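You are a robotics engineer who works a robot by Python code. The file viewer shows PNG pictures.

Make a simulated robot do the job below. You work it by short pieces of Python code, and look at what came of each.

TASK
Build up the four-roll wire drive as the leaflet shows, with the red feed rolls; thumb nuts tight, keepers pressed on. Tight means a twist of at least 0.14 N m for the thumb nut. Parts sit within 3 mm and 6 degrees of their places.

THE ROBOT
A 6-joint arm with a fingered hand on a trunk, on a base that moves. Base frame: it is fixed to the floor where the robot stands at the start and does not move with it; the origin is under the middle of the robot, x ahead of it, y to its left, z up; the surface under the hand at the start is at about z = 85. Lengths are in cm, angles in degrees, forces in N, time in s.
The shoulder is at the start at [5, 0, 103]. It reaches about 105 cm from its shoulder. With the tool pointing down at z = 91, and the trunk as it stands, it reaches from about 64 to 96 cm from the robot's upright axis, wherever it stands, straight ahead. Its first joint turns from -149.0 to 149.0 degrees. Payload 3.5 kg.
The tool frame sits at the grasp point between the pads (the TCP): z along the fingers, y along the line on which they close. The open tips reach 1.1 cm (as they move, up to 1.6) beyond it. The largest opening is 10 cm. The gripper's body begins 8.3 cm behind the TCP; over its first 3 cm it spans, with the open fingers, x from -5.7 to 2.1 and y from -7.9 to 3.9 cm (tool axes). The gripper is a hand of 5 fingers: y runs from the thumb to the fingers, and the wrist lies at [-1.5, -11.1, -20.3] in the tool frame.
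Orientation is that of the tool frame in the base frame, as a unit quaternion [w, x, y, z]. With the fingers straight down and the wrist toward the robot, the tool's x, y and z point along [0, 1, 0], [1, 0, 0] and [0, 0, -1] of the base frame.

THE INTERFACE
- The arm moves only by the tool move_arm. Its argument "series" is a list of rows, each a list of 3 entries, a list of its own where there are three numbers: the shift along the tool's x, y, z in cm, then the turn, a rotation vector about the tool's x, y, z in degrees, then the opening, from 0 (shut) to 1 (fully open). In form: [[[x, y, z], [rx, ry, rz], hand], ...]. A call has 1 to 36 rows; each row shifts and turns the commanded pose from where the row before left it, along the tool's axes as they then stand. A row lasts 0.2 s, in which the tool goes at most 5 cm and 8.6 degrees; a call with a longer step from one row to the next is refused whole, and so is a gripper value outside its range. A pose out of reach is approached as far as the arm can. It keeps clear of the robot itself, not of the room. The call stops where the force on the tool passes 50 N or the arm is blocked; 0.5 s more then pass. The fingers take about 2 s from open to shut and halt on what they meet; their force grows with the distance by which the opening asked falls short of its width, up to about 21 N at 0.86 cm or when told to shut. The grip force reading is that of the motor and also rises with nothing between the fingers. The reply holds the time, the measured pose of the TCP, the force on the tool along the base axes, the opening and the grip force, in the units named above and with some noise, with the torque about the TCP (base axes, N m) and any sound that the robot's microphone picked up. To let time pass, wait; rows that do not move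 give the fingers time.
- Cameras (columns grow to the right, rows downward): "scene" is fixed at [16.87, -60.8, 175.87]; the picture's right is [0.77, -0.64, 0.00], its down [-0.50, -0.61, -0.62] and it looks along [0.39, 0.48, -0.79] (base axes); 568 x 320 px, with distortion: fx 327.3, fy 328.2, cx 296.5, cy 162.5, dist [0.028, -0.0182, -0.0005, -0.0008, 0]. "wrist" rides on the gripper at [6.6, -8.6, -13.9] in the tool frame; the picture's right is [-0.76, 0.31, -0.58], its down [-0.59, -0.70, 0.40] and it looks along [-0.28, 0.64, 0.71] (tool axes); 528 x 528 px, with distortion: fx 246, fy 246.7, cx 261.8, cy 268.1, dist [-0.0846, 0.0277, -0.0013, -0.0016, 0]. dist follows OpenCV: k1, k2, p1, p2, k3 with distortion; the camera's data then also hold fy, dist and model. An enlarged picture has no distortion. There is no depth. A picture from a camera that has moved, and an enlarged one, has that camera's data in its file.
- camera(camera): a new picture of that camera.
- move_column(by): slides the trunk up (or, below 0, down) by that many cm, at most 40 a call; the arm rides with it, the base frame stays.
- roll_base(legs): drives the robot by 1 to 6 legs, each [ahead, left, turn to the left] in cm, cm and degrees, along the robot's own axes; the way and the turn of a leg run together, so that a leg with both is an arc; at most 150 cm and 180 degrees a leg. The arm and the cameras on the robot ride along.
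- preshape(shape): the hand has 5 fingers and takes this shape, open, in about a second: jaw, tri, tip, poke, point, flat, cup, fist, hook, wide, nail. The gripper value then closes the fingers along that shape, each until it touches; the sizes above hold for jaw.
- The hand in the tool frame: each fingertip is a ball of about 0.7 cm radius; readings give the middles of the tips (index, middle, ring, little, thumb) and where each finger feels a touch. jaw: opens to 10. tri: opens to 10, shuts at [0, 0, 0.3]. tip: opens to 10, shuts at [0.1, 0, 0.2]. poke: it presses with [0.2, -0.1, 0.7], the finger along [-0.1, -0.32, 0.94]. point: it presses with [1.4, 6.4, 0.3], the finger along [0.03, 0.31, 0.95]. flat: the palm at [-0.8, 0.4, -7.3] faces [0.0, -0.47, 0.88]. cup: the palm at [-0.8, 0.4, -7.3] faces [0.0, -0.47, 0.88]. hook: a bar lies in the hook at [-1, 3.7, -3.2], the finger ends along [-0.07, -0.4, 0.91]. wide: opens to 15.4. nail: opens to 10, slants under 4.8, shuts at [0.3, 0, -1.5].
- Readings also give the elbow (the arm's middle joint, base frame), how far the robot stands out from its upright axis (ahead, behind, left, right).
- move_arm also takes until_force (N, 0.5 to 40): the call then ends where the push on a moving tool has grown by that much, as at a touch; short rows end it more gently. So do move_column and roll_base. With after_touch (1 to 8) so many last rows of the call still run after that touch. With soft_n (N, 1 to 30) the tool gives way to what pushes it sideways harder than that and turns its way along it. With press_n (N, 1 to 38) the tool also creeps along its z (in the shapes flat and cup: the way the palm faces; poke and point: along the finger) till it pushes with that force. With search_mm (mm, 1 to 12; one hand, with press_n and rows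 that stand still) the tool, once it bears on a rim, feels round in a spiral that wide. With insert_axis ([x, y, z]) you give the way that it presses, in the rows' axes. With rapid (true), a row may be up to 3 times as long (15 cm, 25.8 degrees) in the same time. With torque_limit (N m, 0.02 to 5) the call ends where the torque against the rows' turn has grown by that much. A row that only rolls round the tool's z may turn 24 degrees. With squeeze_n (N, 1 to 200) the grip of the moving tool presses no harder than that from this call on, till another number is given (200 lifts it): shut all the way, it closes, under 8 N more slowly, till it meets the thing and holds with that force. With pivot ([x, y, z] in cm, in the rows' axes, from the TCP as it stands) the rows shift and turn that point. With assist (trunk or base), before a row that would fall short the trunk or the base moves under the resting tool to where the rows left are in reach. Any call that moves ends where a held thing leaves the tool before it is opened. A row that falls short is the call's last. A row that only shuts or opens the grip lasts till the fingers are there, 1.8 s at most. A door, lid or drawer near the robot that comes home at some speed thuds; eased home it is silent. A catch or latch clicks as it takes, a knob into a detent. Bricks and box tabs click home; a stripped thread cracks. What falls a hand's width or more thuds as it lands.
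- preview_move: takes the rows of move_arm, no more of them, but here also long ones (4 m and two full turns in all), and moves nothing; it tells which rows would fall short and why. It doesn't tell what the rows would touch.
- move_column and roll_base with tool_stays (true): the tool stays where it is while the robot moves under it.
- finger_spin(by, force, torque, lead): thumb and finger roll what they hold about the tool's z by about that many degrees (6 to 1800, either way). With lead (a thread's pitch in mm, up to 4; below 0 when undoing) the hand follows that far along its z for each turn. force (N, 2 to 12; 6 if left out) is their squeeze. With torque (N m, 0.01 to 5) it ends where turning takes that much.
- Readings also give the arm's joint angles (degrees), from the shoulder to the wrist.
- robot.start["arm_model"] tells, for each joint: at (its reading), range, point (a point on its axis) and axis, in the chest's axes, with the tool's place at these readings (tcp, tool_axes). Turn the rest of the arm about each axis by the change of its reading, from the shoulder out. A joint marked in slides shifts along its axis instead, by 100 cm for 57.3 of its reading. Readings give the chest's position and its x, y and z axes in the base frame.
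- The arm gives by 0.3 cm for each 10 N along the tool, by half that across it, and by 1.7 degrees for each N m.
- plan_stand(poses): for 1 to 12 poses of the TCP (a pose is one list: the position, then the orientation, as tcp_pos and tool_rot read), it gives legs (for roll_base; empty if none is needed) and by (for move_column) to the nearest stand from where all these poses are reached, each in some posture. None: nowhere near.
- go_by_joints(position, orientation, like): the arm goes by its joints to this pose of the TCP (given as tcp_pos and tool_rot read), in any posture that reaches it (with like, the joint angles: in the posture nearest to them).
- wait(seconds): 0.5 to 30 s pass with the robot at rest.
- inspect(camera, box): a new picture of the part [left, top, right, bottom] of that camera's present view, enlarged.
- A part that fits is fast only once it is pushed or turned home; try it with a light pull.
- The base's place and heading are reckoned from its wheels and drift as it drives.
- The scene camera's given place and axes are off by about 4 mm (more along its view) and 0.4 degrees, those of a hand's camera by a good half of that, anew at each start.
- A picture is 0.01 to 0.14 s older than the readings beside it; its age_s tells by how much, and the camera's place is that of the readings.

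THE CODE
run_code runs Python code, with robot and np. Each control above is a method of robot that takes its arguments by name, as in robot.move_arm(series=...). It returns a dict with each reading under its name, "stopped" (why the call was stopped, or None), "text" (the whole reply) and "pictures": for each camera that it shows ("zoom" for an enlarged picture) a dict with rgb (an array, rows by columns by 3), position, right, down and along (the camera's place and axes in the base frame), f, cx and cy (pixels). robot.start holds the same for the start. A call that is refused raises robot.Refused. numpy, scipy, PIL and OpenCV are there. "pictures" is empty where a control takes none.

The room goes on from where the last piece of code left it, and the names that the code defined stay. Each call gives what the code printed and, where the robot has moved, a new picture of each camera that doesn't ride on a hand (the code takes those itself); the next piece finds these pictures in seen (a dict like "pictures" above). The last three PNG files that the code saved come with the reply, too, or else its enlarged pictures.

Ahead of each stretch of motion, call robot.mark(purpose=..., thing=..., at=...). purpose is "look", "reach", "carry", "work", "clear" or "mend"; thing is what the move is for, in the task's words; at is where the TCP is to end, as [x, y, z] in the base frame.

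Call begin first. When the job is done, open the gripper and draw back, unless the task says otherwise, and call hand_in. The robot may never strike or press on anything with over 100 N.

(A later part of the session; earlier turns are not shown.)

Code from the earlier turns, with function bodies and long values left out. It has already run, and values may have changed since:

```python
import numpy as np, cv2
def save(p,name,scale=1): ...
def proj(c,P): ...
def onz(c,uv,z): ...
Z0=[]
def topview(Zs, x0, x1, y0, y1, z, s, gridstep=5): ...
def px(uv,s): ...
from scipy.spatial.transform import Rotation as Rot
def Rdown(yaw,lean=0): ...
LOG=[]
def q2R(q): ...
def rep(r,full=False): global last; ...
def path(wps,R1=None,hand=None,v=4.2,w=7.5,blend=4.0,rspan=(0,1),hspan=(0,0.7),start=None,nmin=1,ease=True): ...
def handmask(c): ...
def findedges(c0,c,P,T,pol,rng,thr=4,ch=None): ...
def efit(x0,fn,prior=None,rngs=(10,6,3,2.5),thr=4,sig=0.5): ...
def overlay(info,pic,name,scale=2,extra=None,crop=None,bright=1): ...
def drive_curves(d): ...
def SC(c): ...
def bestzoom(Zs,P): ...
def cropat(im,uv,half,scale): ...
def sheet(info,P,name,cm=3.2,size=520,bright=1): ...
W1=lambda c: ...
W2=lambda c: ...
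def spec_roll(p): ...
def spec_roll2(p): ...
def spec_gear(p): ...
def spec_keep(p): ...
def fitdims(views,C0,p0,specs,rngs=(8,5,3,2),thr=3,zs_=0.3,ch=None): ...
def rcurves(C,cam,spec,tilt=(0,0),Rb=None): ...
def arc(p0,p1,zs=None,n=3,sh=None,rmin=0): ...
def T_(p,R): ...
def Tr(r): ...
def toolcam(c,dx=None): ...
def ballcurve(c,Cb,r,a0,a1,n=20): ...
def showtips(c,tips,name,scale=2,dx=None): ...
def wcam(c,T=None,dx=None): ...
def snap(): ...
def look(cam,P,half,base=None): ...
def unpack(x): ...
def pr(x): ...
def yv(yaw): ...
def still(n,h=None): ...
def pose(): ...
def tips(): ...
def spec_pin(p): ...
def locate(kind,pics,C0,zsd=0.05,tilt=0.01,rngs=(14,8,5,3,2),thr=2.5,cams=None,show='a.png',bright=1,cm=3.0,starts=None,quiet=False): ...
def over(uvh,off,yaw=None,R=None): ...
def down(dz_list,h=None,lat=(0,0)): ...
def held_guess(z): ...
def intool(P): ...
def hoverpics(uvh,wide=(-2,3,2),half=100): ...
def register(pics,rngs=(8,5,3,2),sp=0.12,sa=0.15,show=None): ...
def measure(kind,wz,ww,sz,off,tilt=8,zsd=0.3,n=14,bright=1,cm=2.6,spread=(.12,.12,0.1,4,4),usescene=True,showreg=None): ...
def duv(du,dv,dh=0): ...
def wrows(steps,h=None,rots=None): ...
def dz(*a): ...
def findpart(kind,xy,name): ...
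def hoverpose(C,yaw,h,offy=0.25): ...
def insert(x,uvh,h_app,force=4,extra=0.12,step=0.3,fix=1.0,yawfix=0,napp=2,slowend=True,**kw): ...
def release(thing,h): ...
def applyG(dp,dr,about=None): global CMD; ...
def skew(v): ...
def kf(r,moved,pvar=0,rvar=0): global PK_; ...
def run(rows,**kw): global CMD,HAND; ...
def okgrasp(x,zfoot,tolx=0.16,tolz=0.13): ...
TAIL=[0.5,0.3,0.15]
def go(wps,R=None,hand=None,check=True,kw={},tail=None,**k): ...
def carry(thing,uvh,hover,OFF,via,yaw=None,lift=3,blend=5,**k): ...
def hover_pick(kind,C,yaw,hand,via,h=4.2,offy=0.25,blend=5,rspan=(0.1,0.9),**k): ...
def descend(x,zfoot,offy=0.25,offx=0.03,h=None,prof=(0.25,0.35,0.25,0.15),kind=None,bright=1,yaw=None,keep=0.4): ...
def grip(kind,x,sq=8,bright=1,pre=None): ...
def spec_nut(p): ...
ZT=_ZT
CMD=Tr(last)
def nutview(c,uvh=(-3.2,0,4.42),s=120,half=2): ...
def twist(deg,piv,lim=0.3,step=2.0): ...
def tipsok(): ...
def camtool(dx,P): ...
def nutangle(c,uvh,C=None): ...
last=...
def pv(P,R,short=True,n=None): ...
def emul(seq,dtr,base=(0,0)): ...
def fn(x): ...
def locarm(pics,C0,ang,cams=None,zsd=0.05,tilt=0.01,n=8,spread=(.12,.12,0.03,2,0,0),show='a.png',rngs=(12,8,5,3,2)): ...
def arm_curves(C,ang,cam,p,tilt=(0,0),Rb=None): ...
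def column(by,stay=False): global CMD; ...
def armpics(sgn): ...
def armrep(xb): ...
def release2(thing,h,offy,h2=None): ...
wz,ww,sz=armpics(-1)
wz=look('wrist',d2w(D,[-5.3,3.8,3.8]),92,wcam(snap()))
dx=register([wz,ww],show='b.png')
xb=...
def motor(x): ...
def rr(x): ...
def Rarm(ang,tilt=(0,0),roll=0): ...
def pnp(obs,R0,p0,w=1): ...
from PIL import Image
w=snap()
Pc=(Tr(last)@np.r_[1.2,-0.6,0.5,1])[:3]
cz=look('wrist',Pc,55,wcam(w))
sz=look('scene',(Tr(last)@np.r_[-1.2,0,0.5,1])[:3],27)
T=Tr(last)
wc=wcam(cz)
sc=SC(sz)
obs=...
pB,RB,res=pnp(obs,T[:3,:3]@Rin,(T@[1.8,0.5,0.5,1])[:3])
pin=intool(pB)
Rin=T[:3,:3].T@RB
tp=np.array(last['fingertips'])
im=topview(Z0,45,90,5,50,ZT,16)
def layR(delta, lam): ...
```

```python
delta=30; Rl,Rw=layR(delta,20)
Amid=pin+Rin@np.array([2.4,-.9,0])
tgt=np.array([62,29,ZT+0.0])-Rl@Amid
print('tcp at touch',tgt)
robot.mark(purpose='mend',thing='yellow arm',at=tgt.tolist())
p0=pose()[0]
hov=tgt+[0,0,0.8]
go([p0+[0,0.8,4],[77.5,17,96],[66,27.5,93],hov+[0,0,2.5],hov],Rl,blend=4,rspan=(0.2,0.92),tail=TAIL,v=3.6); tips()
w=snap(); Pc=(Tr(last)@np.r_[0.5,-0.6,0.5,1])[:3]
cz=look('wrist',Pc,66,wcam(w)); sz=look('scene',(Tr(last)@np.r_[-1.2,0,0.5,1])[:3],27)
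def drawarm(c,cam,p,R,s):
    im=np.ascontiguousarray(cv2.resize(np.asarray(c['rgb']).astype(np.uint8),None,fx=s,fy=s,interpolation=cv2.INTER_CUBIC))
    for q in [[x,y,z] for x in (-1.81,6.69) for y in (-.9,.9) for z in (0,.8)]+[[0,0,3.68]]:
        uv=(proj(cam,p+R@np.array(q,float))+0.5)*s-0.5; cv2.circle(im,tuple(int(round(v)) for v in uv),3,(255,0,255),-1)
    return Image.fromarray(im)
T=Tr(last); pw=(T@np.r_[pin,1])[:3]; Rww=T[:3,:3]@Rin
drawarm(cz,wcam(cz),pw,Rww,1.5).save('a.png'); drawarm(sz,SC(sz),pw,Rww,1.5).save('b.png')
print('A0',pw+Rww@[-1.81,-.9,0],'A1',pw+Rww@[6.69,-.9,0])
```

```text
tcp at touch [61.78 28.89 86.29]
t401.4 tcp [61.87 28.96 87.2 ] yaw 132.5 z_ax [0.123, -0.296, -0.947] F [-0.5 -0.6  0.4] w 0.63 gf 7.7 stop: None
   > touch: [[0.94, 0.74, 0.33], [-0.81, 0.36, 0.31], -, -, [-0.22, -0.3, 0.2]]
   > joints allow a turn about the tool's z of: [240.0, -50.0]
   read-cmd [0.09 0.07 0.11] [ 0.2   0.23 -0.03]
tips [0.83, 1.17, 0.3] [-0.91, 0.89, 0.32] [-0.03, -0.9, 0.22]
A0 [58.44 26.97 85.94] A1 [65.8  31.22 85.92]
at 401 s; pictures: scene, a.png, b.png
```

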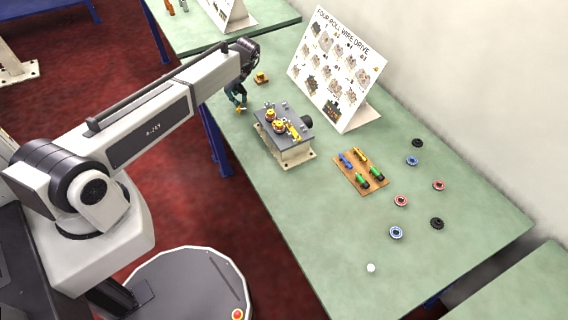

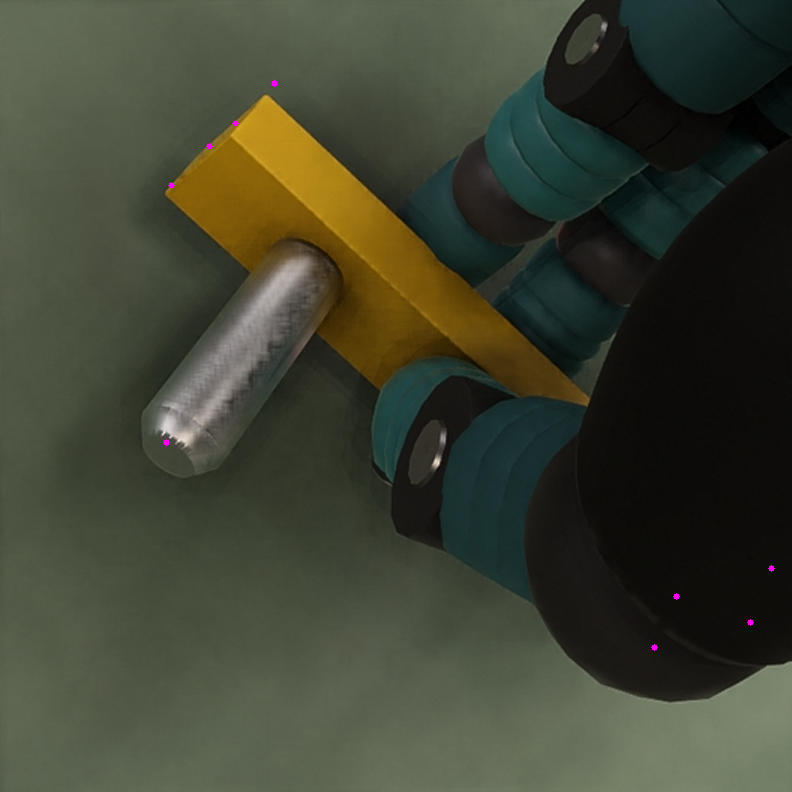

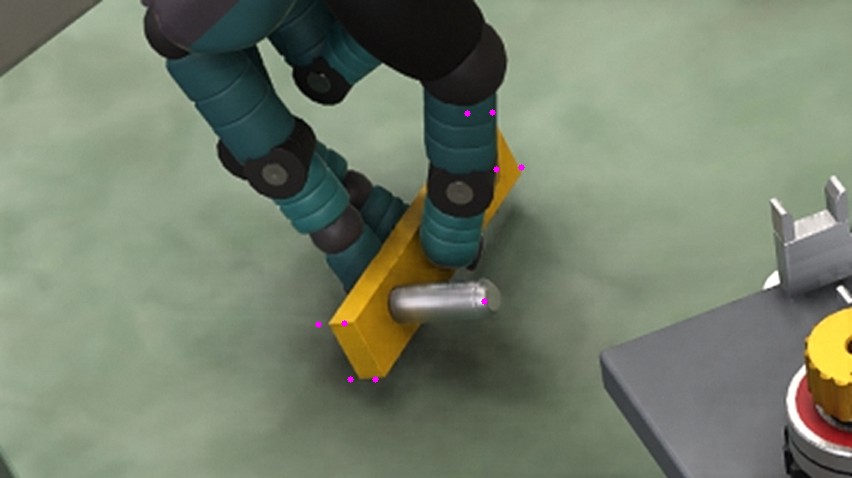

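```python
run(wrows(dz(0.3,0.25,0.15,0.1,0.08,0.08,0.08)),until_force=2); tips()
w=snap(); Pc=(Tr(last)@np.r_[0.5,-0.6,0.5,1])[:3]
cz=look('wrist',Pc,66,wcam(w)); sz=look('scene',(Tr(last)@np.r_[-1.2,0,0.5,1])[:3],27)
T=Tr(last); pw=(T@np.r_[pin,1])[:3]; Rww=T[:3,:3]@Rin
drawarm(cz,wcam(cz),pw,Rww,1.5).save('a.png'); drawarm(sz,SC(sz),pw,Rww,1.5).save('b.png')
print('A0',pw+Rww@[-1.81,-.9,0],'A1',pw+Rww@[6.69,-.9,0]); print([(T@np.r_[t,1])[:3] for t in np.array(last['fingertips'])[[0,1,4]]])
```

```text
t403.0 tcp [61.9  29.01 86.56] yaw 132.5 z_ax [0.123, -0.296, -0.947] F [0.  0.3 2.1] w 0.63 gf 8.0 stop: stopped in row 6: the force on the tool changed by as much as was asked; the commanded pose now lies on the row's line, as far along as the tool got
   > touch: [[0.87, 0.5, 0.28], [-0.79, 0.32, 0.27], -, -, [-0.19, -0.36, 0.13]]
   > joints allow a turn about the tool's z of: [240.0, -60.0]
   > stopped in row 6: the force on the tool changed by as much as was asked; the commanded pose now lies on the row's line, as far along as the tool got
   read-cmd [0.1  0.1  0.39] [ 0.16  0.2  -0.01]
tips [0.83, 1.17, 0.3] [-0.93, 0.78, 0.35] [-0.03, -0.9, 0.22]
A0 [58.47 27.02 85.3 ] A1 [65.83 31.27 85.28]
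[array([60.56, 29.21, 86.01]), array([62.14, 30.06, 85.9 ]), array([62.53, 28.33, 86.62])]
at 403 s; pictures: scene, a.png, b.png
```

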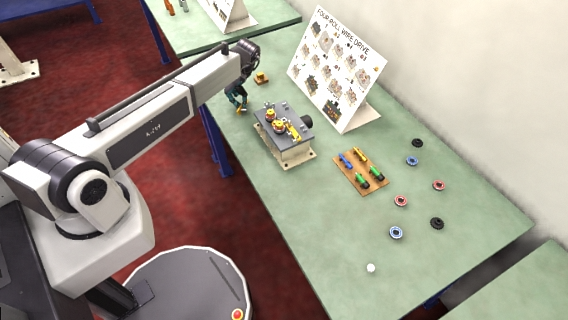

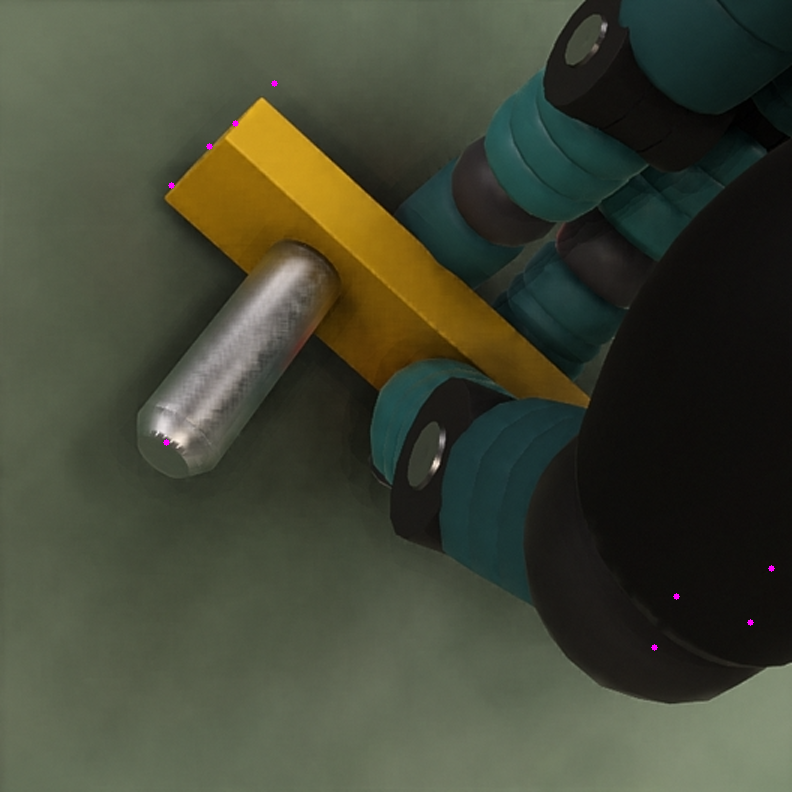

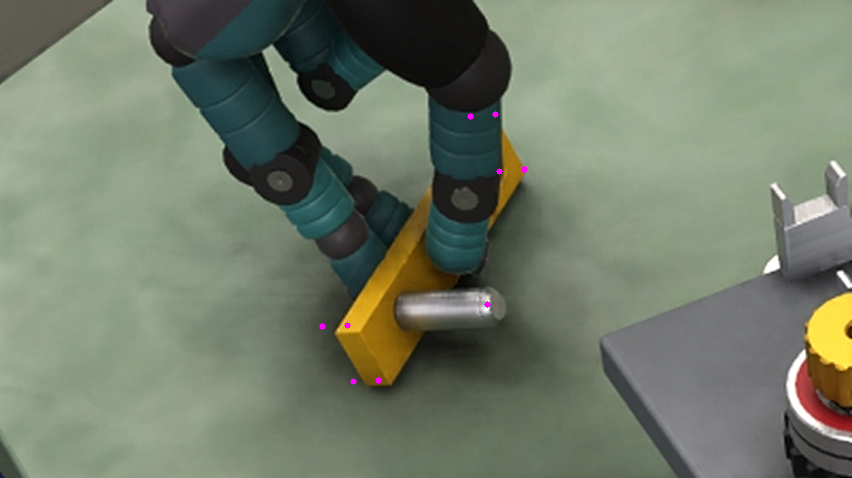

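```python
fw=yv(delta+90); R=pose()[1]
prof=[(0.2,0.14,0.10),(0.3,0.12,0.135),(0.35,0.1,0.17),(0.35,0.05,0.205),(0.35,0,0.205),(0.35,0,0.205),(0.35,0,0.205),(0.3,0,0.205)]
rows=[[(R.T@(fw*a+[0,0,b])).round(4).tolist(),[0,0,0],h] for a,b,h in prof]
run(rows); tips()
w=snap(); Pc=np.array([62,29.5,86.])
cz=look('wrist',Pc,88,wcam(w)); sz=look('scene',Pc,27); save(cz,'a.png',1.5); save(sz,'b.png',1.5)
```

```text
t405.1 tcp [60.41 31.15 86.98] yaw 132.5 z_ax [0.123, -0.296, -0.947] F [0.7 0.5 0.1] w 2.12 gf 0.0 stop: None
   > joints allow a turn about the tool's z of: [240.0, -50.0]
   read-cmd [-0.14  0.01  0.01] [0.14 0.18 0.01]
tips [0.9, 1.69, 0.35] [-0.86, 1.72, 0.38] [-0.15, -1.8, 0.28]
at 405 s; pictures: scene, a.png, b.png
```

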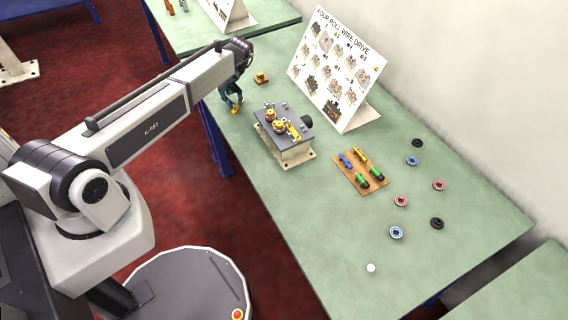

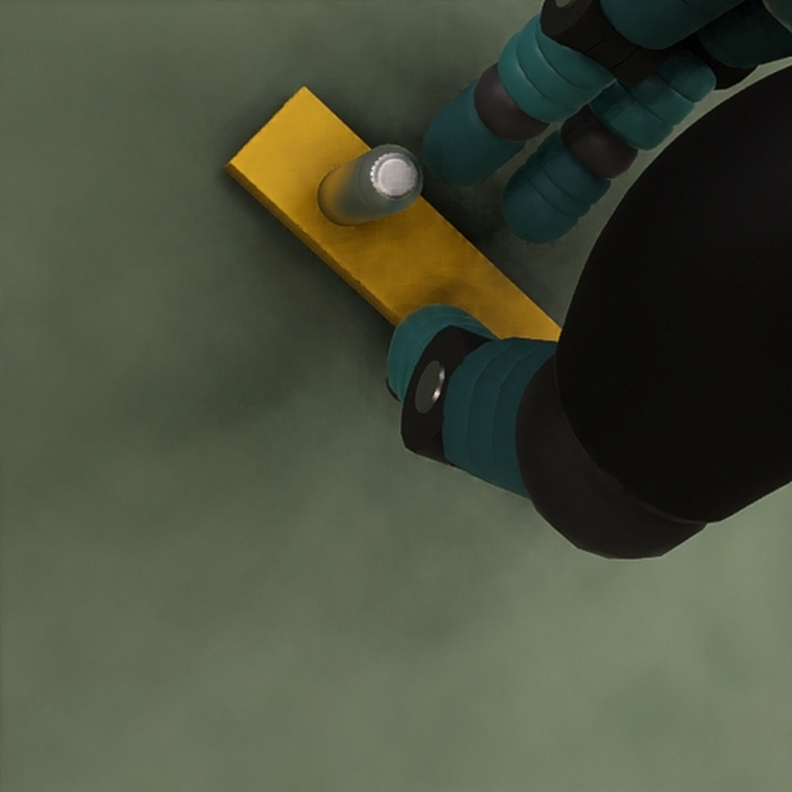

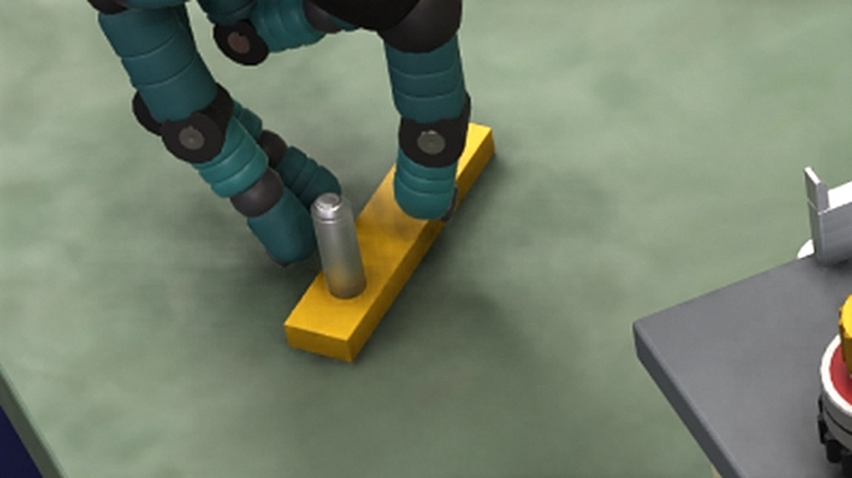

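```python
wc=wcam(cz); P0_=onz(wc,px((394,174),1.5),ZT+3.68); print(P0_, onz(SC(sz),px((328,203),1.5),ZT+3.68))
xa,info=locarm([cz],np.r_[P0_[:2],ZT],30,zsd=0.1,spread=(.1,.1,0.03,3,0,0))
xs,info=locarm([sz],np.r_[P0_[:2],ZT],xa[3],zsd=0.02,spread=(.1,.1,0.0,3,0,0),show='b.png')
for l in LOG[-60:]:
    if 'fingertips' in l: print(round(l['t'],1),l['shape'],np.round(l['tcp_pos'],1),l['gripper_width'],l['gripper_force'],l['fingertips'][0],l['fingertips'][4],l.get('touch'))
```

```text
[58.8  29.55 88.7 ] [59.02 29.52 88.7 ]
arm [58.83 29.54 85.08] dir 30.57 tilt [-0. -0.] n 103 103 med 0.11 sd [0.   0.01 0.03 0.07 0.01 0.01]
arm [59.09 29.57 85.03] dir 30.72 tilt [-0. -0.] n 103 103 med 0.10 sd [0.01 0.02 0.02 0.09 0.01 0.01]
226.1 tip [62.2  8.6 98.1] 1.04 20.1 [0.18, 1.14, 0.35] [1.08, 0.79, -0.69] [[0.29, 0.9, 0.03], None, None, None, None]
227.4 tip [62.4  8.6 98.1] 0.21 19.9 [0.18, 1.14, 0.35] [1.03, 1.02, -0.49] [[0.23, 0.72, 0.18], None, None, None, None]
228.8 tip [62.6  8.7 98.1] 0.37 19.7 [0.15, 0.92, 0.2] [0.99, 0.84, -0.53] [[0.3, 0.76, 0.08], None, None, None, None]
230.1 tip [62.2  8.7 98.6] 4.3 0.0 [0.0, 2.79, 0.42] [-0.12, -3.17, 0.34] None
233.8 tip [ 87.8 -16.6  88.8] 4.15 0.1 [0.0, 2.79, 0.42] [-0.1, -2.86, 0.34] None
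234.8 tip [ 87.8 -16.6  86.4] 4.15 0.0 [0.0, 2.79, 0.42] [-0.1, -2.86, 0.34] None
237.1 tip [ 87.9 -16.3  86.4] 2.2 8.1 [0.11, 1.45, 0.32] [0.01, -1.92, 0.31] [[0.02, 1.11, 0.25], None, None, None, [-0.07, -1.39, 0.33]]
240.7 tip [ 60.7   2.4 100. ] 1.79 8.4 [0.11, 1.45, 0.32] [0.01, -1.92, 0.31] [[0.12, 1.0, 0.26], None, None, None, [-0.07, -1.4, 0.32]]
243.3 tip [60.8  2.1 98.7] 1.84 7.7 [0.11, 1.45, 0.32] [0.14, -1.92, 0.3] [[0.09, 1.06, 0.26], None, None, None, [-0.04, -1.34, 0.29]]
298.7 tip [60.8  2.  98.4] 2.57 0.0 [-0.04, 1.91, 0.46] [0.0, -2.34, 0.26] None
300.3 tip [ 60.5   2.2 101.1] 4.9 0.1 [0.07, 2.97, 0.43] [0.02, -2.99, 0.32] None
301.2 tri [ 60.5   2.2 101. ] 9.78 0.0 [0.81, 5.52, -0.06] [0.0, -5.69, 0.34] None
303.3 tri [ 60.5   2.2 101. ] 3.87 0.0 [0.86, 2.56, 0.38] [0.0, -2.66, 0.3] None
305.2 tri [60.4  2.2 98.1] 3.82 0.0 [0.86, 2.56, 0.38] [0.0, -2.66, 0.3] None
307.3 tri [60.7  2.4 98. ] 1.77 15.1 [0.91, 1.44, 0.36] [-0.01, -1.7, 0.21] [[0.61, 1.14, 0.44], [-0.6, 1.53, 0.96], None, None, [-0.19, -1.42, 0.5]]
308.9 tri [60.7  2.3 97.9] 1.75 15.0 [0.91, 1.44, 0.36] [-0.05, -1.74, 0.21] [[0.59, 0.94, 0.28], [-0.62, 1.44, 0.8], None, None, [-0.33, -1.31, 0.43]]
310.0 tri [60.8  2.3 97.9] 1.76 15.2 [0.89, 1.34, 0.25] [-0.05, -1.74, 0.21] [[0.64, 0.94, 0.31], [-0.63, 1.41, 0.63], None, None, [-0.22, -1.32, 0.41]]
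311.0 tri [60.8  2.3 97.9] 1.75 14.4 [0.89, 1.34, 0.25] [-0.11, -1.62, 0.19] [[0.6, 0.97, 0.31], [-0.59, 1.5, 0.83], None, None, [-0.13, -1.31, 0.43]]
311.6 tri [60.8  2.3 97.9] 1.36 21.0 [0.86, 1.26, 0.38] [0.0, -1.55, 0.23] [[0.55, 1.03, 0.32], [-0.32, 1.55, 0.78], None, None, [0.03, -1.31, 0.44]]
312.7 tri [60.6  2.2 97.8] 1.28 21.2 [0.97, 1.36, 0.32] [0.1, -1.53, 0.17] [[0.74, 1.12, 0.22], [-0.57, 1.6, 1.04], None, None, [0.12, -1.1, 0.34]]
313.7 tri [60.6  2.3 97.8] 1.57 21.5 [0.92, 1.17, 0.33] [0.83, -1.29, 0.15] [[0.56, 0.85, 0.31], [-0.81, 1.43, 0.95], None, None, [0.6, -0.76, 0.09]]
314.5 tri [60.7  2.6 97.9] 1.57 20.5 [0.92, 1.17, 0.33] [0.48, -1.41, 0.24] [[0.49, 0.91, 0.29], [-0.66, 1.5, 0.84], None, None, [0.28, -0.93, 0.21]]
316.5 tri [60.7  2.3 97.9] 3.88 0.1 [0.97, 2.58, 0.34] [-0.04, -2.7, 0.32] None
318.0 tri [60.6  2.3 98. ] 3.88 0.0 [0.97, 2.58, 0.34] [-0.04, -2.7, 0.32] None
320.3 tri [60.5  2.2 98.2] 1.85 17.5 [0.89, 1.64, 0.25] [0.09, -1.57, 0.21] [[0.71, 1.26, 0.33], [-0.61, 1.28, 0.37], None, None, [-0.01, -1.01, 0.18]]
321.8 tri [60.5  2.4 98.1] 1.72 16.7 [0.83, 1.44, 0.32] [-0.37, -1.5, 0.24] [[0.68, 1.03, 0.3], [-0.67, 1.13, 0.36], None, None, [-0.31, -1.06, 0.21]]
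325.2 tri [60.6  2.4 98.2] 1.67 21.1 [0.94, 1.43, 0.28] [-0.08, -1.49, 0.35] [[0.58, 1.22, 0.31], [-0.75, 1.18, 0.26], None, None, [0.14, -0.99, 0.25]]
327.9 tri [60.6  2.2 98.2] 3.96 0.1 [0.94, 2.59, 0.4] [0.0, -2.72, 0.32] None
330.5 tri [61.6  8.6 98. ] 3.95 0.0 [0.94, 2.59, 0.4] [0.0, -2.72, 0.32] None
332.3 tri [61.7  8.4 98.3] 1.9 12.2 [0.89, 1.6, 0.42] [0.03, -1.58, 0.21] [[0.6, 1.07, 0.34], [-0.51, 1.23, 0.29], None, None, [-0.11, -1.17, 0.26]]
334.0 tri [61.5  8.5 98.4] 1.71 17.1 [1.01, 1.35, 0.36] [-0.11, -1.52, 0.2] [[0.66, 1.14, 0.32], [-0.68, 1.21, 0.24], None, None, [-0.03, -1.06, 0.19]]
334.9 tri [61.7  8.6 98.2] 1.58 21.2 [0.7, 1.5, 0.27] [-0.29, -1.52, 0.26] [[0.58, 1.18, 0.34], [-0.85, 1.22, 0.4], None, None, [-0.18, -1.0, 0.21]]
335.7 tri [61.7  8.6 98.2] 1.57 20.7 [0.93, 1.48, 0.34] [-0.18, -1.48, 0.21] [[0.6, 1.2, 0.31], [-0.84, 1.21, 0.44], None, None, [-0.19, -1.01, 0.19]]
339.4 tri [61.5  8.5 98.2] 3.99 0.0 [0.88, 2.67, 0.42] [-0.01, -2.81, 0.3] None
340.3 tri [ 61.6   8.4 102.9] 3.99 0.0 [0.88, 2.67, 0.42] [-0.01, -2.81, 0.3] None
341.2 tip [ 61.6   8.4 102.9] 9.87 0.0 [0.09, 5.45, 0.03] [-0.05, -5.7, 0.32] None
345.5 tip [ 51.9 -32.8  90.2] 3.14 0.1 [0.16, 2.05, 0.45] [0.0, -2.28, 0.3] None
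346.5 tip [ 52.  -32.8  87.7] 3.14 0.0 [0.16, 2.05, 0.45] [0.0, -2.28, 0.3] None
348.4 tip [ 52.  -32.8  87.7] 1.38 7.1 [0.07, 1.42, 0.31] [0.04, -0.68, 0.23] [[0.06, 0.94, 0.28], None, None, None, [-0.14, -0.13, 0.25]]
349.9 tip [ 52.1 -32.9  89.4] 0.5 10.2 [0.13, 1.31, 0.34] [0.02, -0.68, 0.36] [[0.06, 0.92, 0.3], None, None, None, [-0.12, 0.03, 0.24]]
352.4 tip [ 52.  -32.9 106.3] 1.21 10.2 [0.1, 1.43, 0.26] [-0.04, -0.43, 0.18] [[0.01, 1.0, 0.3], None, None, None, [-0.16, 0.1, 0.29]]
355.6 tip [ 64.7   2.  100.1] 1.21 10.0 [0.1, 1.43, 0.26] [-0.04, -0.43, 0.18] [[0.04, 1.0, 0.22], None, None, None, [-0.18, 0.1, 0.33]]
359.6 tip [64.8  1.9 96.8] 1.19 10.1 [0.1, 1.43, 0.26] [0.11, -0.45, 0.37] [[0.0, 1.0, 0.27], None, None, None, [0.06, 0.08, 0.28]]
361.1 tip [64.7  1.6 96.6] 2.05 0.0 [0.07, 2.23, 0.36] [-0.04, -1.71, 0.27] None
367.6 tip [ 90.1 -23.8  90.2] 2.67 0.1 [0.02, 2.04, 0.36] [-0.07, -2.11, 0.25] None
368.7 tip [ 90.1 -24.   87.9] 2.67 0.1 [0.02, 2.04, 0.36] [-0.07, -2.11, 0.25] None
370.8 tip [ 90.2 -23.7  87.8] 1.43 8.9 [0.06, 1.14, 0.32] [0.04, -0.81, 0.38] [[0.0, 0.68, 0.33], None, None, None, [-0.09, -0.19, 0.3]]
372.1 tip [ 90.  -23.8  89.3] 0.45 10.9 [0.2, 1.05, 0.33] [0.04, -0.81, 0.38] [[0.08, 0.68, 0.34], None, None, None, [0.02, -0.21, 0.28]]
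373.7 tip [ 90.1 -23.7  98.3] 0.47 11.1 [0.2, 1.05, 0.33] [0.04, -0.81, 0.38] [[0.14, 0.7, 0.26], None, None, None, [-0.04, -0.05, 0.29]]
378.2 tip [ 65.6   8.  102.5] 0.0 4.1 [0.21, 0.71, 0.15] [0.21, -0.57, 0.19] None
379.9 tri [ 65.6   8.  102.5] 9.59 0.1 [0.79, 5.06, 0.19] [0.14, -5.21, 0.47] None
387.4 tri [80.1  6.2 90.5] 2.35 0.1 [0.87, 1.93, 0.4] [-0.02, -2.03, 0.23] None
388.5 tri [80.   6.  89.4] 2.35 0.1 [0.87, 1.93, 0.4] [-0.02, -2.03, 0.23] None
390.1 tri [79.7  5.8 87. ] 2.35 0.2 [0.87, 1.93, 0.4] [-0.02, -2.03, 0.23] None
391.6 tri [79.7  5.8 87. ] 0.64 8.9 [0.74, 1.31, 0.33] [0.12, -0.94, 0.24] [[1.01, 0.78, 0.26], [-0.69, 0.18, 0.33], None, None, [-0.1, -0.4, 0.29]]
394.5 tri [79.8  5.8 86.6] 0.82 7.8 [0.81, 1.44, 0.38] [0.11, -0.76, 0.21] [[0.86, 0.9, 0.36], [-0.74, 0.39, 0.23], None, None, [-0.06, -0.22, 0.19]]
395.6 tri [80.   5.8 88. ] 0.67 7.6 [0.83, 1.17, 0.3] [-0.08, -0.82, 0.27] [[0.88, 0.69, 0.29], [-0.75, 0.42, 0.3], None, None, [-0.16, -0.29, 0.25]]
401.4 tri [61.9 29.  87.2] 0.63 7.7 [0.83, 1.17, 0.3] [-0.03, -0.9, 0.22] [[0.94, 0.74, 0.33], [-0.81, 0.36, 0.31], None, None, [-0.22, -0.3, 0.2]]
403.0 tri [61.9 29.  86.6] 0.63 8.0 [0.83, 1.17, 0.3] [-0.03, -0.9, 0.22] [[0.87, 0.5, 0.28], [-0.79, 0.32, 0.27], None, None, [-0.19, -0.36, 0.13]]
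405.1 tri [60.4 31.2 87. ] 2.12 0.0 [0.9, 1.69, 0.35] [-0.15, -1.8, 0.28] None
at 405 s; pictures: a.png, b.png
```

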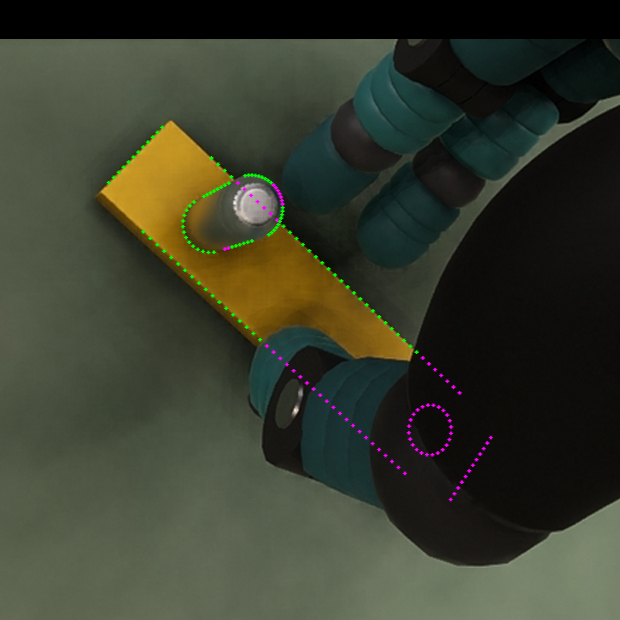

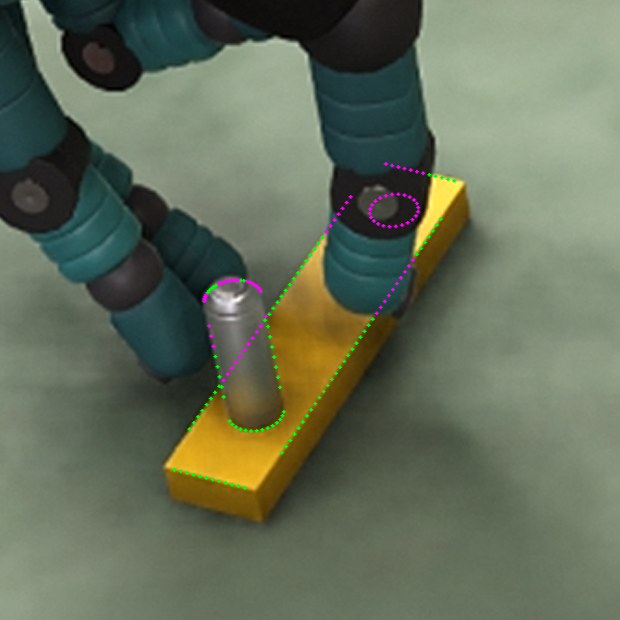

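```python
C=np.array([58.88,29.55,ZT]); yw=xa[3]
t=hoverpose(C,yw,5.0,0.35); robot.mark(purpose='mend',thing='yellow arm',at=hoverpose(C,yw,2.75,0.35).tolist())
p0=pose()[0]
go([p0+[0,0,4.6],t+[0.3,0.5,2.4],t],Rdown(yw),hand=0.25,blend=2.5,rspan=(0.3,0.97),hspan=(0.3,0.4),tail=TAIL,w=8.2); tips()
c=look('wrist',C+yv(yw)*1+[0,0,1.8],66,wcam(snap()))
xa,info=locarm([c],C,yw,zsd=0.1); print('in tool',intool(xa))
```

```text
t410.4 tcp [58.49 29.27 90.  ] yaw 30.7 z_ax [0.002, 0.003, -1.0] F [ 0.   0.1 -0.6] w 2.46 gf 0.0 stop: None
   > joints allow a turn about the tool's z of: [150.0, -150.0]
   read-cmd [-0.1  -0.08 -0.02] [ 0.2  -0.11  0.1 ]
tips [0.92, 1.87, 0.38] [-0.89, 1.91, 0.37] [0.01, -2.0, 0.26]
arm [58.78 29.58 85.14] dir 30.69 tilt [ 0. -0.] n 131 131 med 0.20 sd [0.01 0.   0.01 0.05 0.01 0.01]
in tool [0.11 0.39 4.86]
at 410 s; pictures: scene, a.png
```

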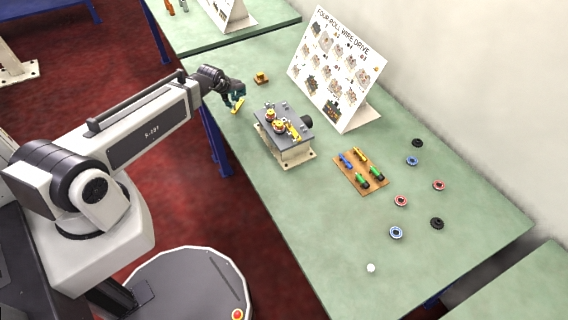

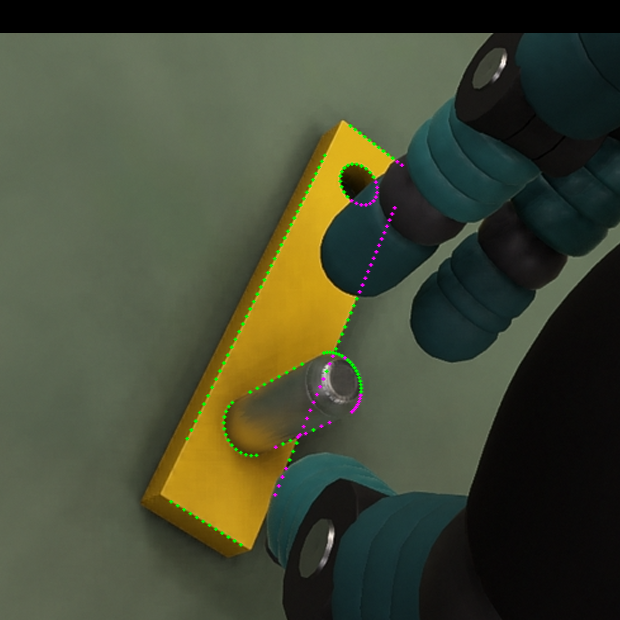

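```python
descend(xa,2.68,offy=0.33,offx=0.0,yaw=xa[3])
c=look('wrist',C+yv(yw)*1+[0,0,1.8],66,wcam(snap()))
xa,info=locarm([c],xa[:3],yw,zsd=0.1); print('in tool',intool(xa)); tips()
```

```text
t411.5 tcp [58.5  29.55 88.  ] yaw 30.7 z_ax [0.002, 0.003, -1.0] F [ 0.2 -0.7 -0.6] w 2.46 gf 0.1 stop: None
   > joints allow a turn about the tool's z of: [160.0, -160.0]
   read-cmd [-0.02  0.12  0.17] [ 0.2  -0.11 -0.03]
part in tool [-0.12  0.24  2.86]
arm [58.86 29.69 85.27] dir 30.58 tilt [ 0. -0.] n 77 77 med 0.28 sd [0.01 0.   0.02 0.05 0.01 0.01]
in tool [-0.07  0.37  2.74]
tips [0.92, 1.87, 0.38] [-0.89, 1.91, 0.37] [0.01, -2.0, 0.26]
at 412 s; pictures: scene, a.png
```

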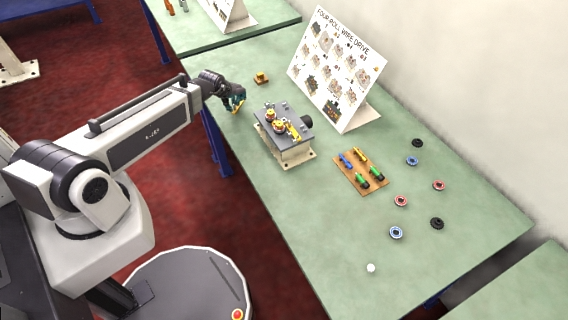

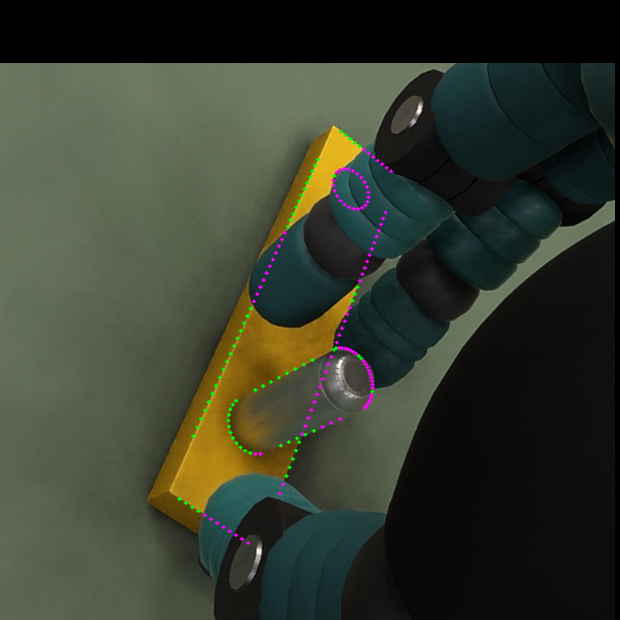

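```python
run(still(1,0.0),squeeze_n=7); tips()
c=look('wrist',C+yv(yw)*1+[0,0,1.8],66,wcam(snap()))
xa,info=locarm([c],xa[:3],yw,zsd=0.1,tilt=3,spread=(.12,.12,0.03,2,1,1)); print('in tool',intool(xa)); save(c,'b.png',1.5)
```

```text
t413.0 tcp [58.49 29.56 88.02] yaw 30.7 z_ax [0.002, 0.003, -1.0] F [ 0.  -0.5 -0.7] w 0.18 gf 6.9 stop: None
   > mean force: [-0.34, -0.1, 0.2]
   > touch: [[0.48, 0.66, 0.27], [-0.28, 0.28, 0.38], -, -, [0.2, -0.21, 0.32]]
   > joints allow a turn about the tool's z of: [160.0, -160.0]
   read-cmd [-0.03  0.11  0.15] [ 0.18 -0.11 -0.02]
tips [0.9, 1.08, 0.32] [-0.9, 0.31, 0.41] [0.01, -0.9, 0.3]
arm [58.53 29.94 85.25] dir 27.38 tilt [0.57 0.34] n 103 103 med 0.13 sd [0.01 0.   0.02 0.05 0.15 0.08]
in tool [0.3  0.22 2.77]
at 413 s; pictures: scene, a.png, b.png
```

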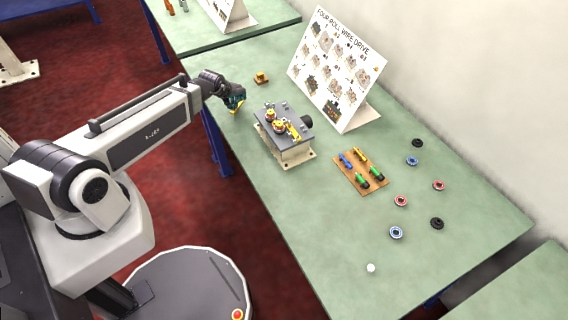

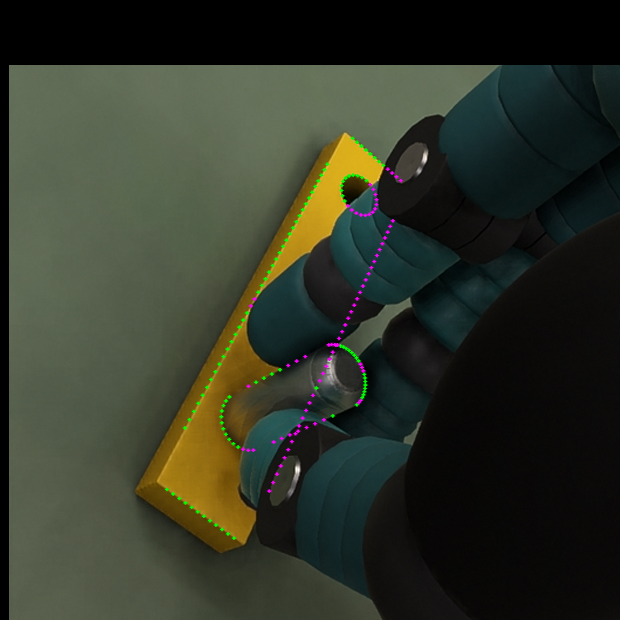

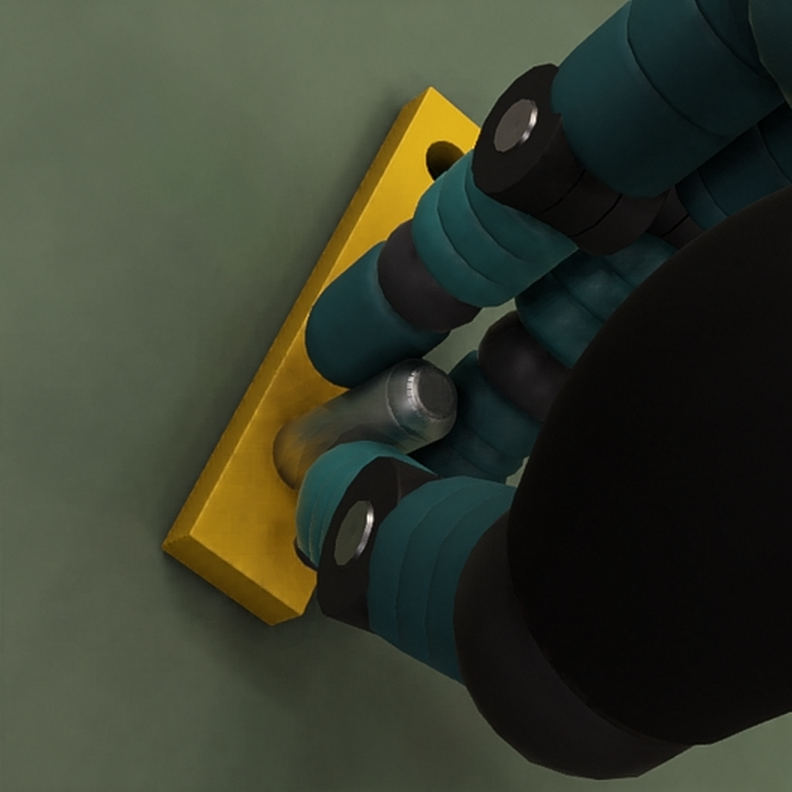

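```python
OFF=intool(xa)
robot.mark(purpose='carry',thing='yellow arm',at=over([-3.2,3.8,0],OFF,80).tolist())
run(wrows(dz(-0.3,-0.6,-0.5))); tips()
def heldarm(show='a.png'):
    T=Tr(last); Cg=(T@np.r_[OFF,1])[:3]; y=np.degrees(np.arctan2(T[1,1],T[0,1]))
    c=look('wrist',Cg+yv(y)*1+[0,0,1.8],66,wcam(snap()))
    x,info=locarm([c],Cg,y-3,zsd=0.1,tilt=5,spread=(.12,.12,0.03,3,2,2),show=show); print('in tool',intool(x),'rel dir %.1f'%(x[3]-y)); return x
x1=heldarm()
rep(robot.wait(seconds=1.5)); tips()
x2=heldarm('b.png')
```

```text
t414.1 tcp [58.59 29.37 89.27] yaw 30.7 z_ax [0.001, 0.002, -1.0] F [ 0.   0.3 -0.1] w 0.0 gf 4.7 stop: None
   > touch: [[0.56, 0.72, 0.36], [-0.32, 0.21, 0.15], -, -, [0.15, -0.07, 0.26]]
   > joints allow a turn about the tool's z of: [160.0, -150.0]
   read-cmd [ 0.07 -0.08 -0.  ] [ 0.08 -0.05 -0.02]
tips [0.8, 1.11, 0.32] [-0.88, 0.04, 0.31] [0.06, -0.74, 0.19]
arm [58.69 29.6  86.57] dir 29.07 tilt [-4.03  1.16] n 99 98 med 0.10 sd [0.02 0.   0.03 0.06 0.16 0.09]
in tool [0.14 0.2  2.7 ] rel dir -1.6
t415.6 tcp [58.6  29.37 89.25] yaw 30.7 z_ax [0.002, 0.003, -1.0] F [-0.1  0.1 -1.3] w 0.0 gf 5.1 stop: None
   > mean force: [0.17, 0.07, -0.51]
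   > touch: [[0.51, 0.73, 0.26], [-0.38, 0.33, 0.08], -, -, [0.1, -0.02, 0.31]]
tips [0.8, 1.11, 0.32] [-0.88, 0.04, 0.31] [0.06, -0.74, 0.19]
arm [58.68 29.6  86.57] dir 29.04 tilt [-3.95  1.17] n 100 100 med 0.10 sd [0.02 0.   0.03 0.06 0.17 0.1 ]
in tool [0.15 0.18 2.68] rel dir -1.6
at 416 s; pictures: scene, a.png, b.png
```

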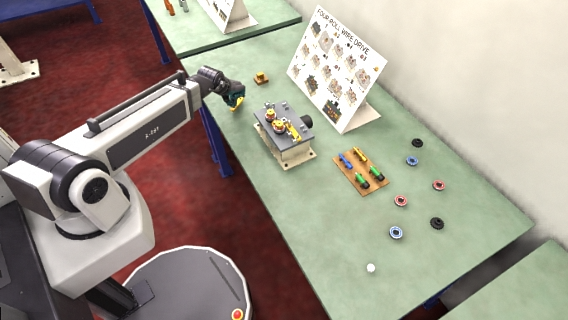

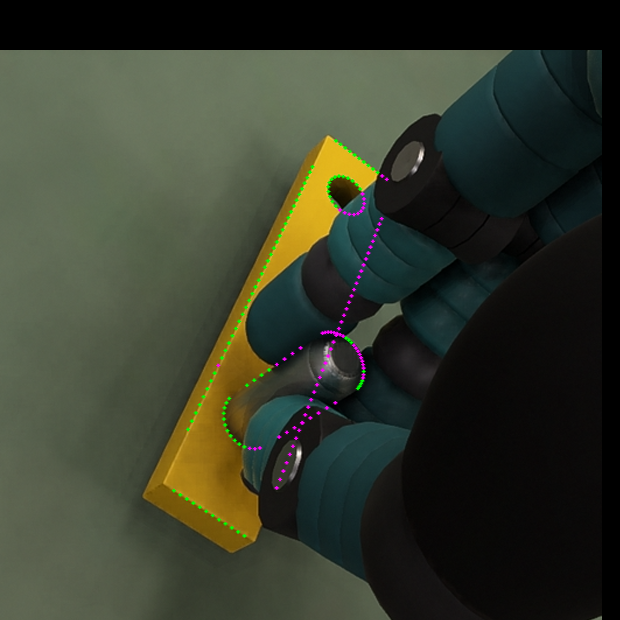

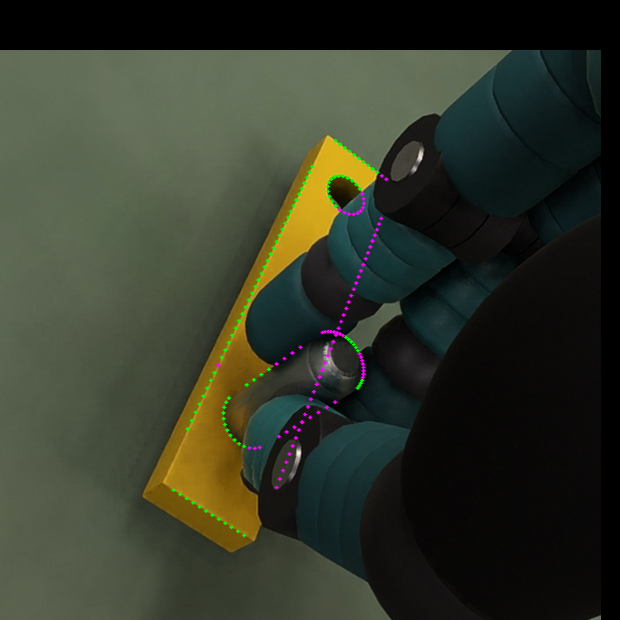

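```python
def armR(x): return Rot.from_rotvec(np.radians([x[4],x[5],0])).as_matrix()@Rot.from_euler('z',x[3],degrees=True).as_matrix()
OFF=intool(x2); Rin=Tr(last)[:3,:3].T@armR(x2)
Rt=Rot.from_euler('z',80,degrees=True).as_matrix()@Rin.T
t=over([-3.2,3.82,3.2],OFF,R=Rt); p0=pose()[0]; print(t)
go([p0+[0.5,0,6],[63,24,101.5],t+[0.5,3,2.8],t+[0,0,1.8],t],Rt,blend=4,rspan=(0.1,0.8),tail=TAIL,v=3.0,w=6); tips()
wz,ww,sz=armpics(-1)
dx=register([wz,ww])
T=Tr(last); xb,info=locarm([wz,sz],(T@np.r_[OFF,1])[:3],80,cams=[wcam(wz,dx=dx),SC(sz)],zsd=0.3,tilt=5,n=12,spread=(.12,.12,0.08,3,2,2)); armrep(xb); print('in tool',intool(xb))
```

```text
[65.8   7.47 99.87]
18 would fall short: row 13 (row 13: the arm would meet the robot's body; short by 2.0 cm and 0.0 degrees; another posture of the arm reaches the last pose; with assist the robot looks for a place from which the rows are in reach)
fingertips at the last pose, as now bent (base frame): [[65.2, 8.6, 99.6], [66.8, 7.4, 99.4], [68.1, 4.9, 104.8], [69.0, 4.9, 105.6], [65.8, 6.7, 99.4]]
Traceback (most recent call last):
  File "code113", line 5, in <module>
    go([p0+[0.5,0,6],[63,24,101.5],t+[0.5,3,2.8],t+[0,0,1.8],t],Rt,blend=4,rspan=(0.1,0.8),tail=TAIL,v=3.0,w=6); tips()
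    ~~^^^^^^^^^^^^^^^^^^^^^^^^^^^^^^^^^^^^^^^^^^^^^^^^^^^^^^^^^^^^^^^^^^^^^^^^^^^^^^^^^^^^^^^^^^^^^^^^^^^^^^^^^
  File "code51", line 14, in go
    if 'every row is in reach' not in r['text']: print(len(rows),r['text']); raise RuntimeError('not in reach')
                                                                             ^^^^^^^^^^^^^^^^^^^^^^^^^^^^^^^^^^
RuntimeError: not in reach
at 416 s; pictures: scene
```

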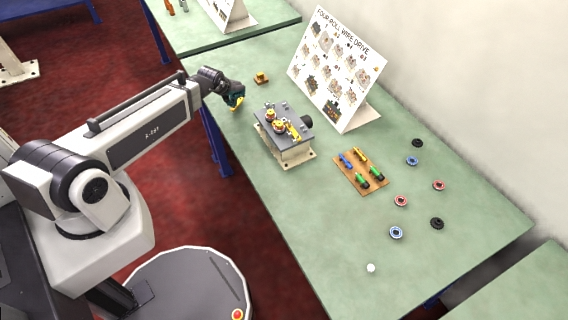

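```python
def prev(rows):
    r=robot.preview_move(series=rows[:36]); return r['text'].split('fingertips')[0].strip().replace('\n',' | ')[:260]
def poses_of(rows):
    T=CMD.copy(); o=[]
    for a,b,h in rows: T=T@T_(a,Rot.from_rotvec(np.radians(b)).as_matrix()); o.append(T)
    return o
rows=path([p0+[0.5,0,6],[63,24,101.5],t+[0.5,3,2.8],t+[0,0,1.8],t+[0,0,.95]],Rt,blend=4,rspan=(0.1,0.8),v=3.0,w=6)
for i,Tq in enumerate(poses_of(rows)): print(i+1,Tq[:3,3].round(1),'yaw %.0f'%np.degrees(np.arctan2(Tq[1,1],Tq[0,1])),Tq[:3,2].round(3))
for yy in (60,70,75,80):
  for ln in (0,):
    Rq=Rot.from_euler('z',yy,degrees=True).as_matrix()@Rin.T
    for zz in (96.8,99.9,101,102.5):
        rows=path([p0+[0.5,0,6],[64,22,zz],[t[0],t[1],zz]],Rq,blend=4,rspan=(0.1,0.8))
        print(yy,zz,prev(rows)[:110],len(rows))
for l in LOG[-32:-20]: print(l['t'],l['tcp_pos'],np.degrees(np.arctan2(q2R(l['tool_rot'])[1,1],q2R(l['tool_rot'])[0,1])).round(0),l['joint angles'],l['trunk travel left (down, up)'])
```

```text
1 [58.6 29.4 89.8] yaw 31 [ 0.  0. -1.]
2 [58.7 29.4 91.5] yaw 31 [ 0.  0. -1.]
3 [59.  29.2 94. ] yaw 34 [-0.    0.01 -1.  ]
4 [59.8 28.4 96.2] yaw 40 [-0.    0.01 -1.  ]
5 [60.8 27.  98.1] yaw 46 [-0.01  0.02 -1.  ]
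6 [61.9 25.4 99.7] yaw 51 [-0.01  0.03 -1.  ]
7 [ 62.9  23.5 101. ] yaw 57 [-0.01  0.04 -1.  ]
8 [ 63.7  21.2 101.7] yaw 63 [-0.02  0.04 -1.  ]
9 [ 64.3  18.8 102. ] yaw 68 [-0.03  0.05 -1.  ]
10 [ 64.9  16.3 102.2] yaw 74 [-0.03  0.06 -1.  ]
11 [ 65.5  13.9 102.4] yaw 80 [-0.04  0.06 -1.  ]
12 [ 65.9  11.4 102.5] yaw 82 [-0.04  0.06 -1.  ]
13 [ 66.    8.9 102.2] yaw 82 [-0.04  0.06 -1.  ]
14 [ 65.8   7.5 101.4] yaw 82 [-0.04  0.06 -1.  ]
15 [ 65.8   7.5 100.8] yaw 82 [-0.04  0.06 -1.  ]
60 96.8 every row is in reach 9
60 99.9 every row is in reach 10
60 101 every row is in reach 10
60 102.5 every row is in reach 10
70 96.8 every row is in reach 10
70 99.9 every row is in reach 10
70 101 every row is in reach 10
70 102.5 every row is in reach 10
75 96.8 every row is in reach 11
75 99.9 every row is in reach 11
75 101 every row is in reach 11
75 102.5 every row is in reach 11
80 96.8 every row is in reach 12
80 99.9 every row is in reach 12
80 101 every row is in reach 12
80 102.5 would fall short: row 10, 11, 12 (row 10: the arm would meet the robot's body; short by 0.5 cm and 0.0 degrees 12
339.4 [61.48, 8.54, 98.24] -14.0 [-11.9, 116.6, 0.0, 2.3, -15.2, -82.7, 23.4] [-44.8, 26.2]
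340.3 [61.58, 8.43, 102.94] -14.0 [-11.8, 121.0, 0.0, 3.6, -15.0, -86.9, 22.1] [-44.8, 26.2]
341.2 [61.59, 8.43, 102.91] -14.0 [-11.8, 121.0, 0.0, 3.6, -15.0, -86.9, 22.0] [-44.8, 26.2]
345.5 [51.91, -32.79, 90.17] -93.0 [25.1, 106.8, 0.0, 2.9, -33.9, -90.8, 62.2] [-44.8, 26.2]
346.5 [52.01, -32.83, 87.68] -93.0 [25.1, 104.0, 0.0, 2.7, -33.9, -88.5, 63.7] [-44.8, 26.2]
348.4 [52.01, -32.83, 87.7] -93.0 [25.1, 104.0, 0.0, 2.7, -33.9, -88.5, 63.7] [-44.8, 26.2]
349.9 [52.14, -32.88, 89.4] -93.0 [25.1, 105.7, 0.0, 2.9, -33.9, -89.9, 62.7] [-44.8, 26.2]
352.4 [52.05, -32.86, 106.33] -93.0 [25.1, 105.7, 0.0, 2.9, -33.9, -89.9, 62.8] [-61.8, 9.2]
355.6 [64.68, 2.0, 100.06] -100.0 [-12.3, 97.5, 0.0, 8.1, -36.1, -109.6, 103.9] [-61.8, 9.2]
359.6 [64.82, 1.89, 96.77] -101.0 [-12.7, 94.1, 0.0, 8.2, -36.9, -107.9, 106.7] [-61.7, 9.3]
361.1 [64.7, 1.65, 96.64] -101.0 [-12.4, 94.1, 0.0, 8.1, -37.0, -107.7, 106.5] [-61.7, 9.3]
367.6 [90.12, -23.76, 90.24] 3.0 [19.2, 88.7, 0.0, 17.5, 16.1, -54.8, -27.8] [-61.7, 9.3]
at 416 s; pictures: scene
```

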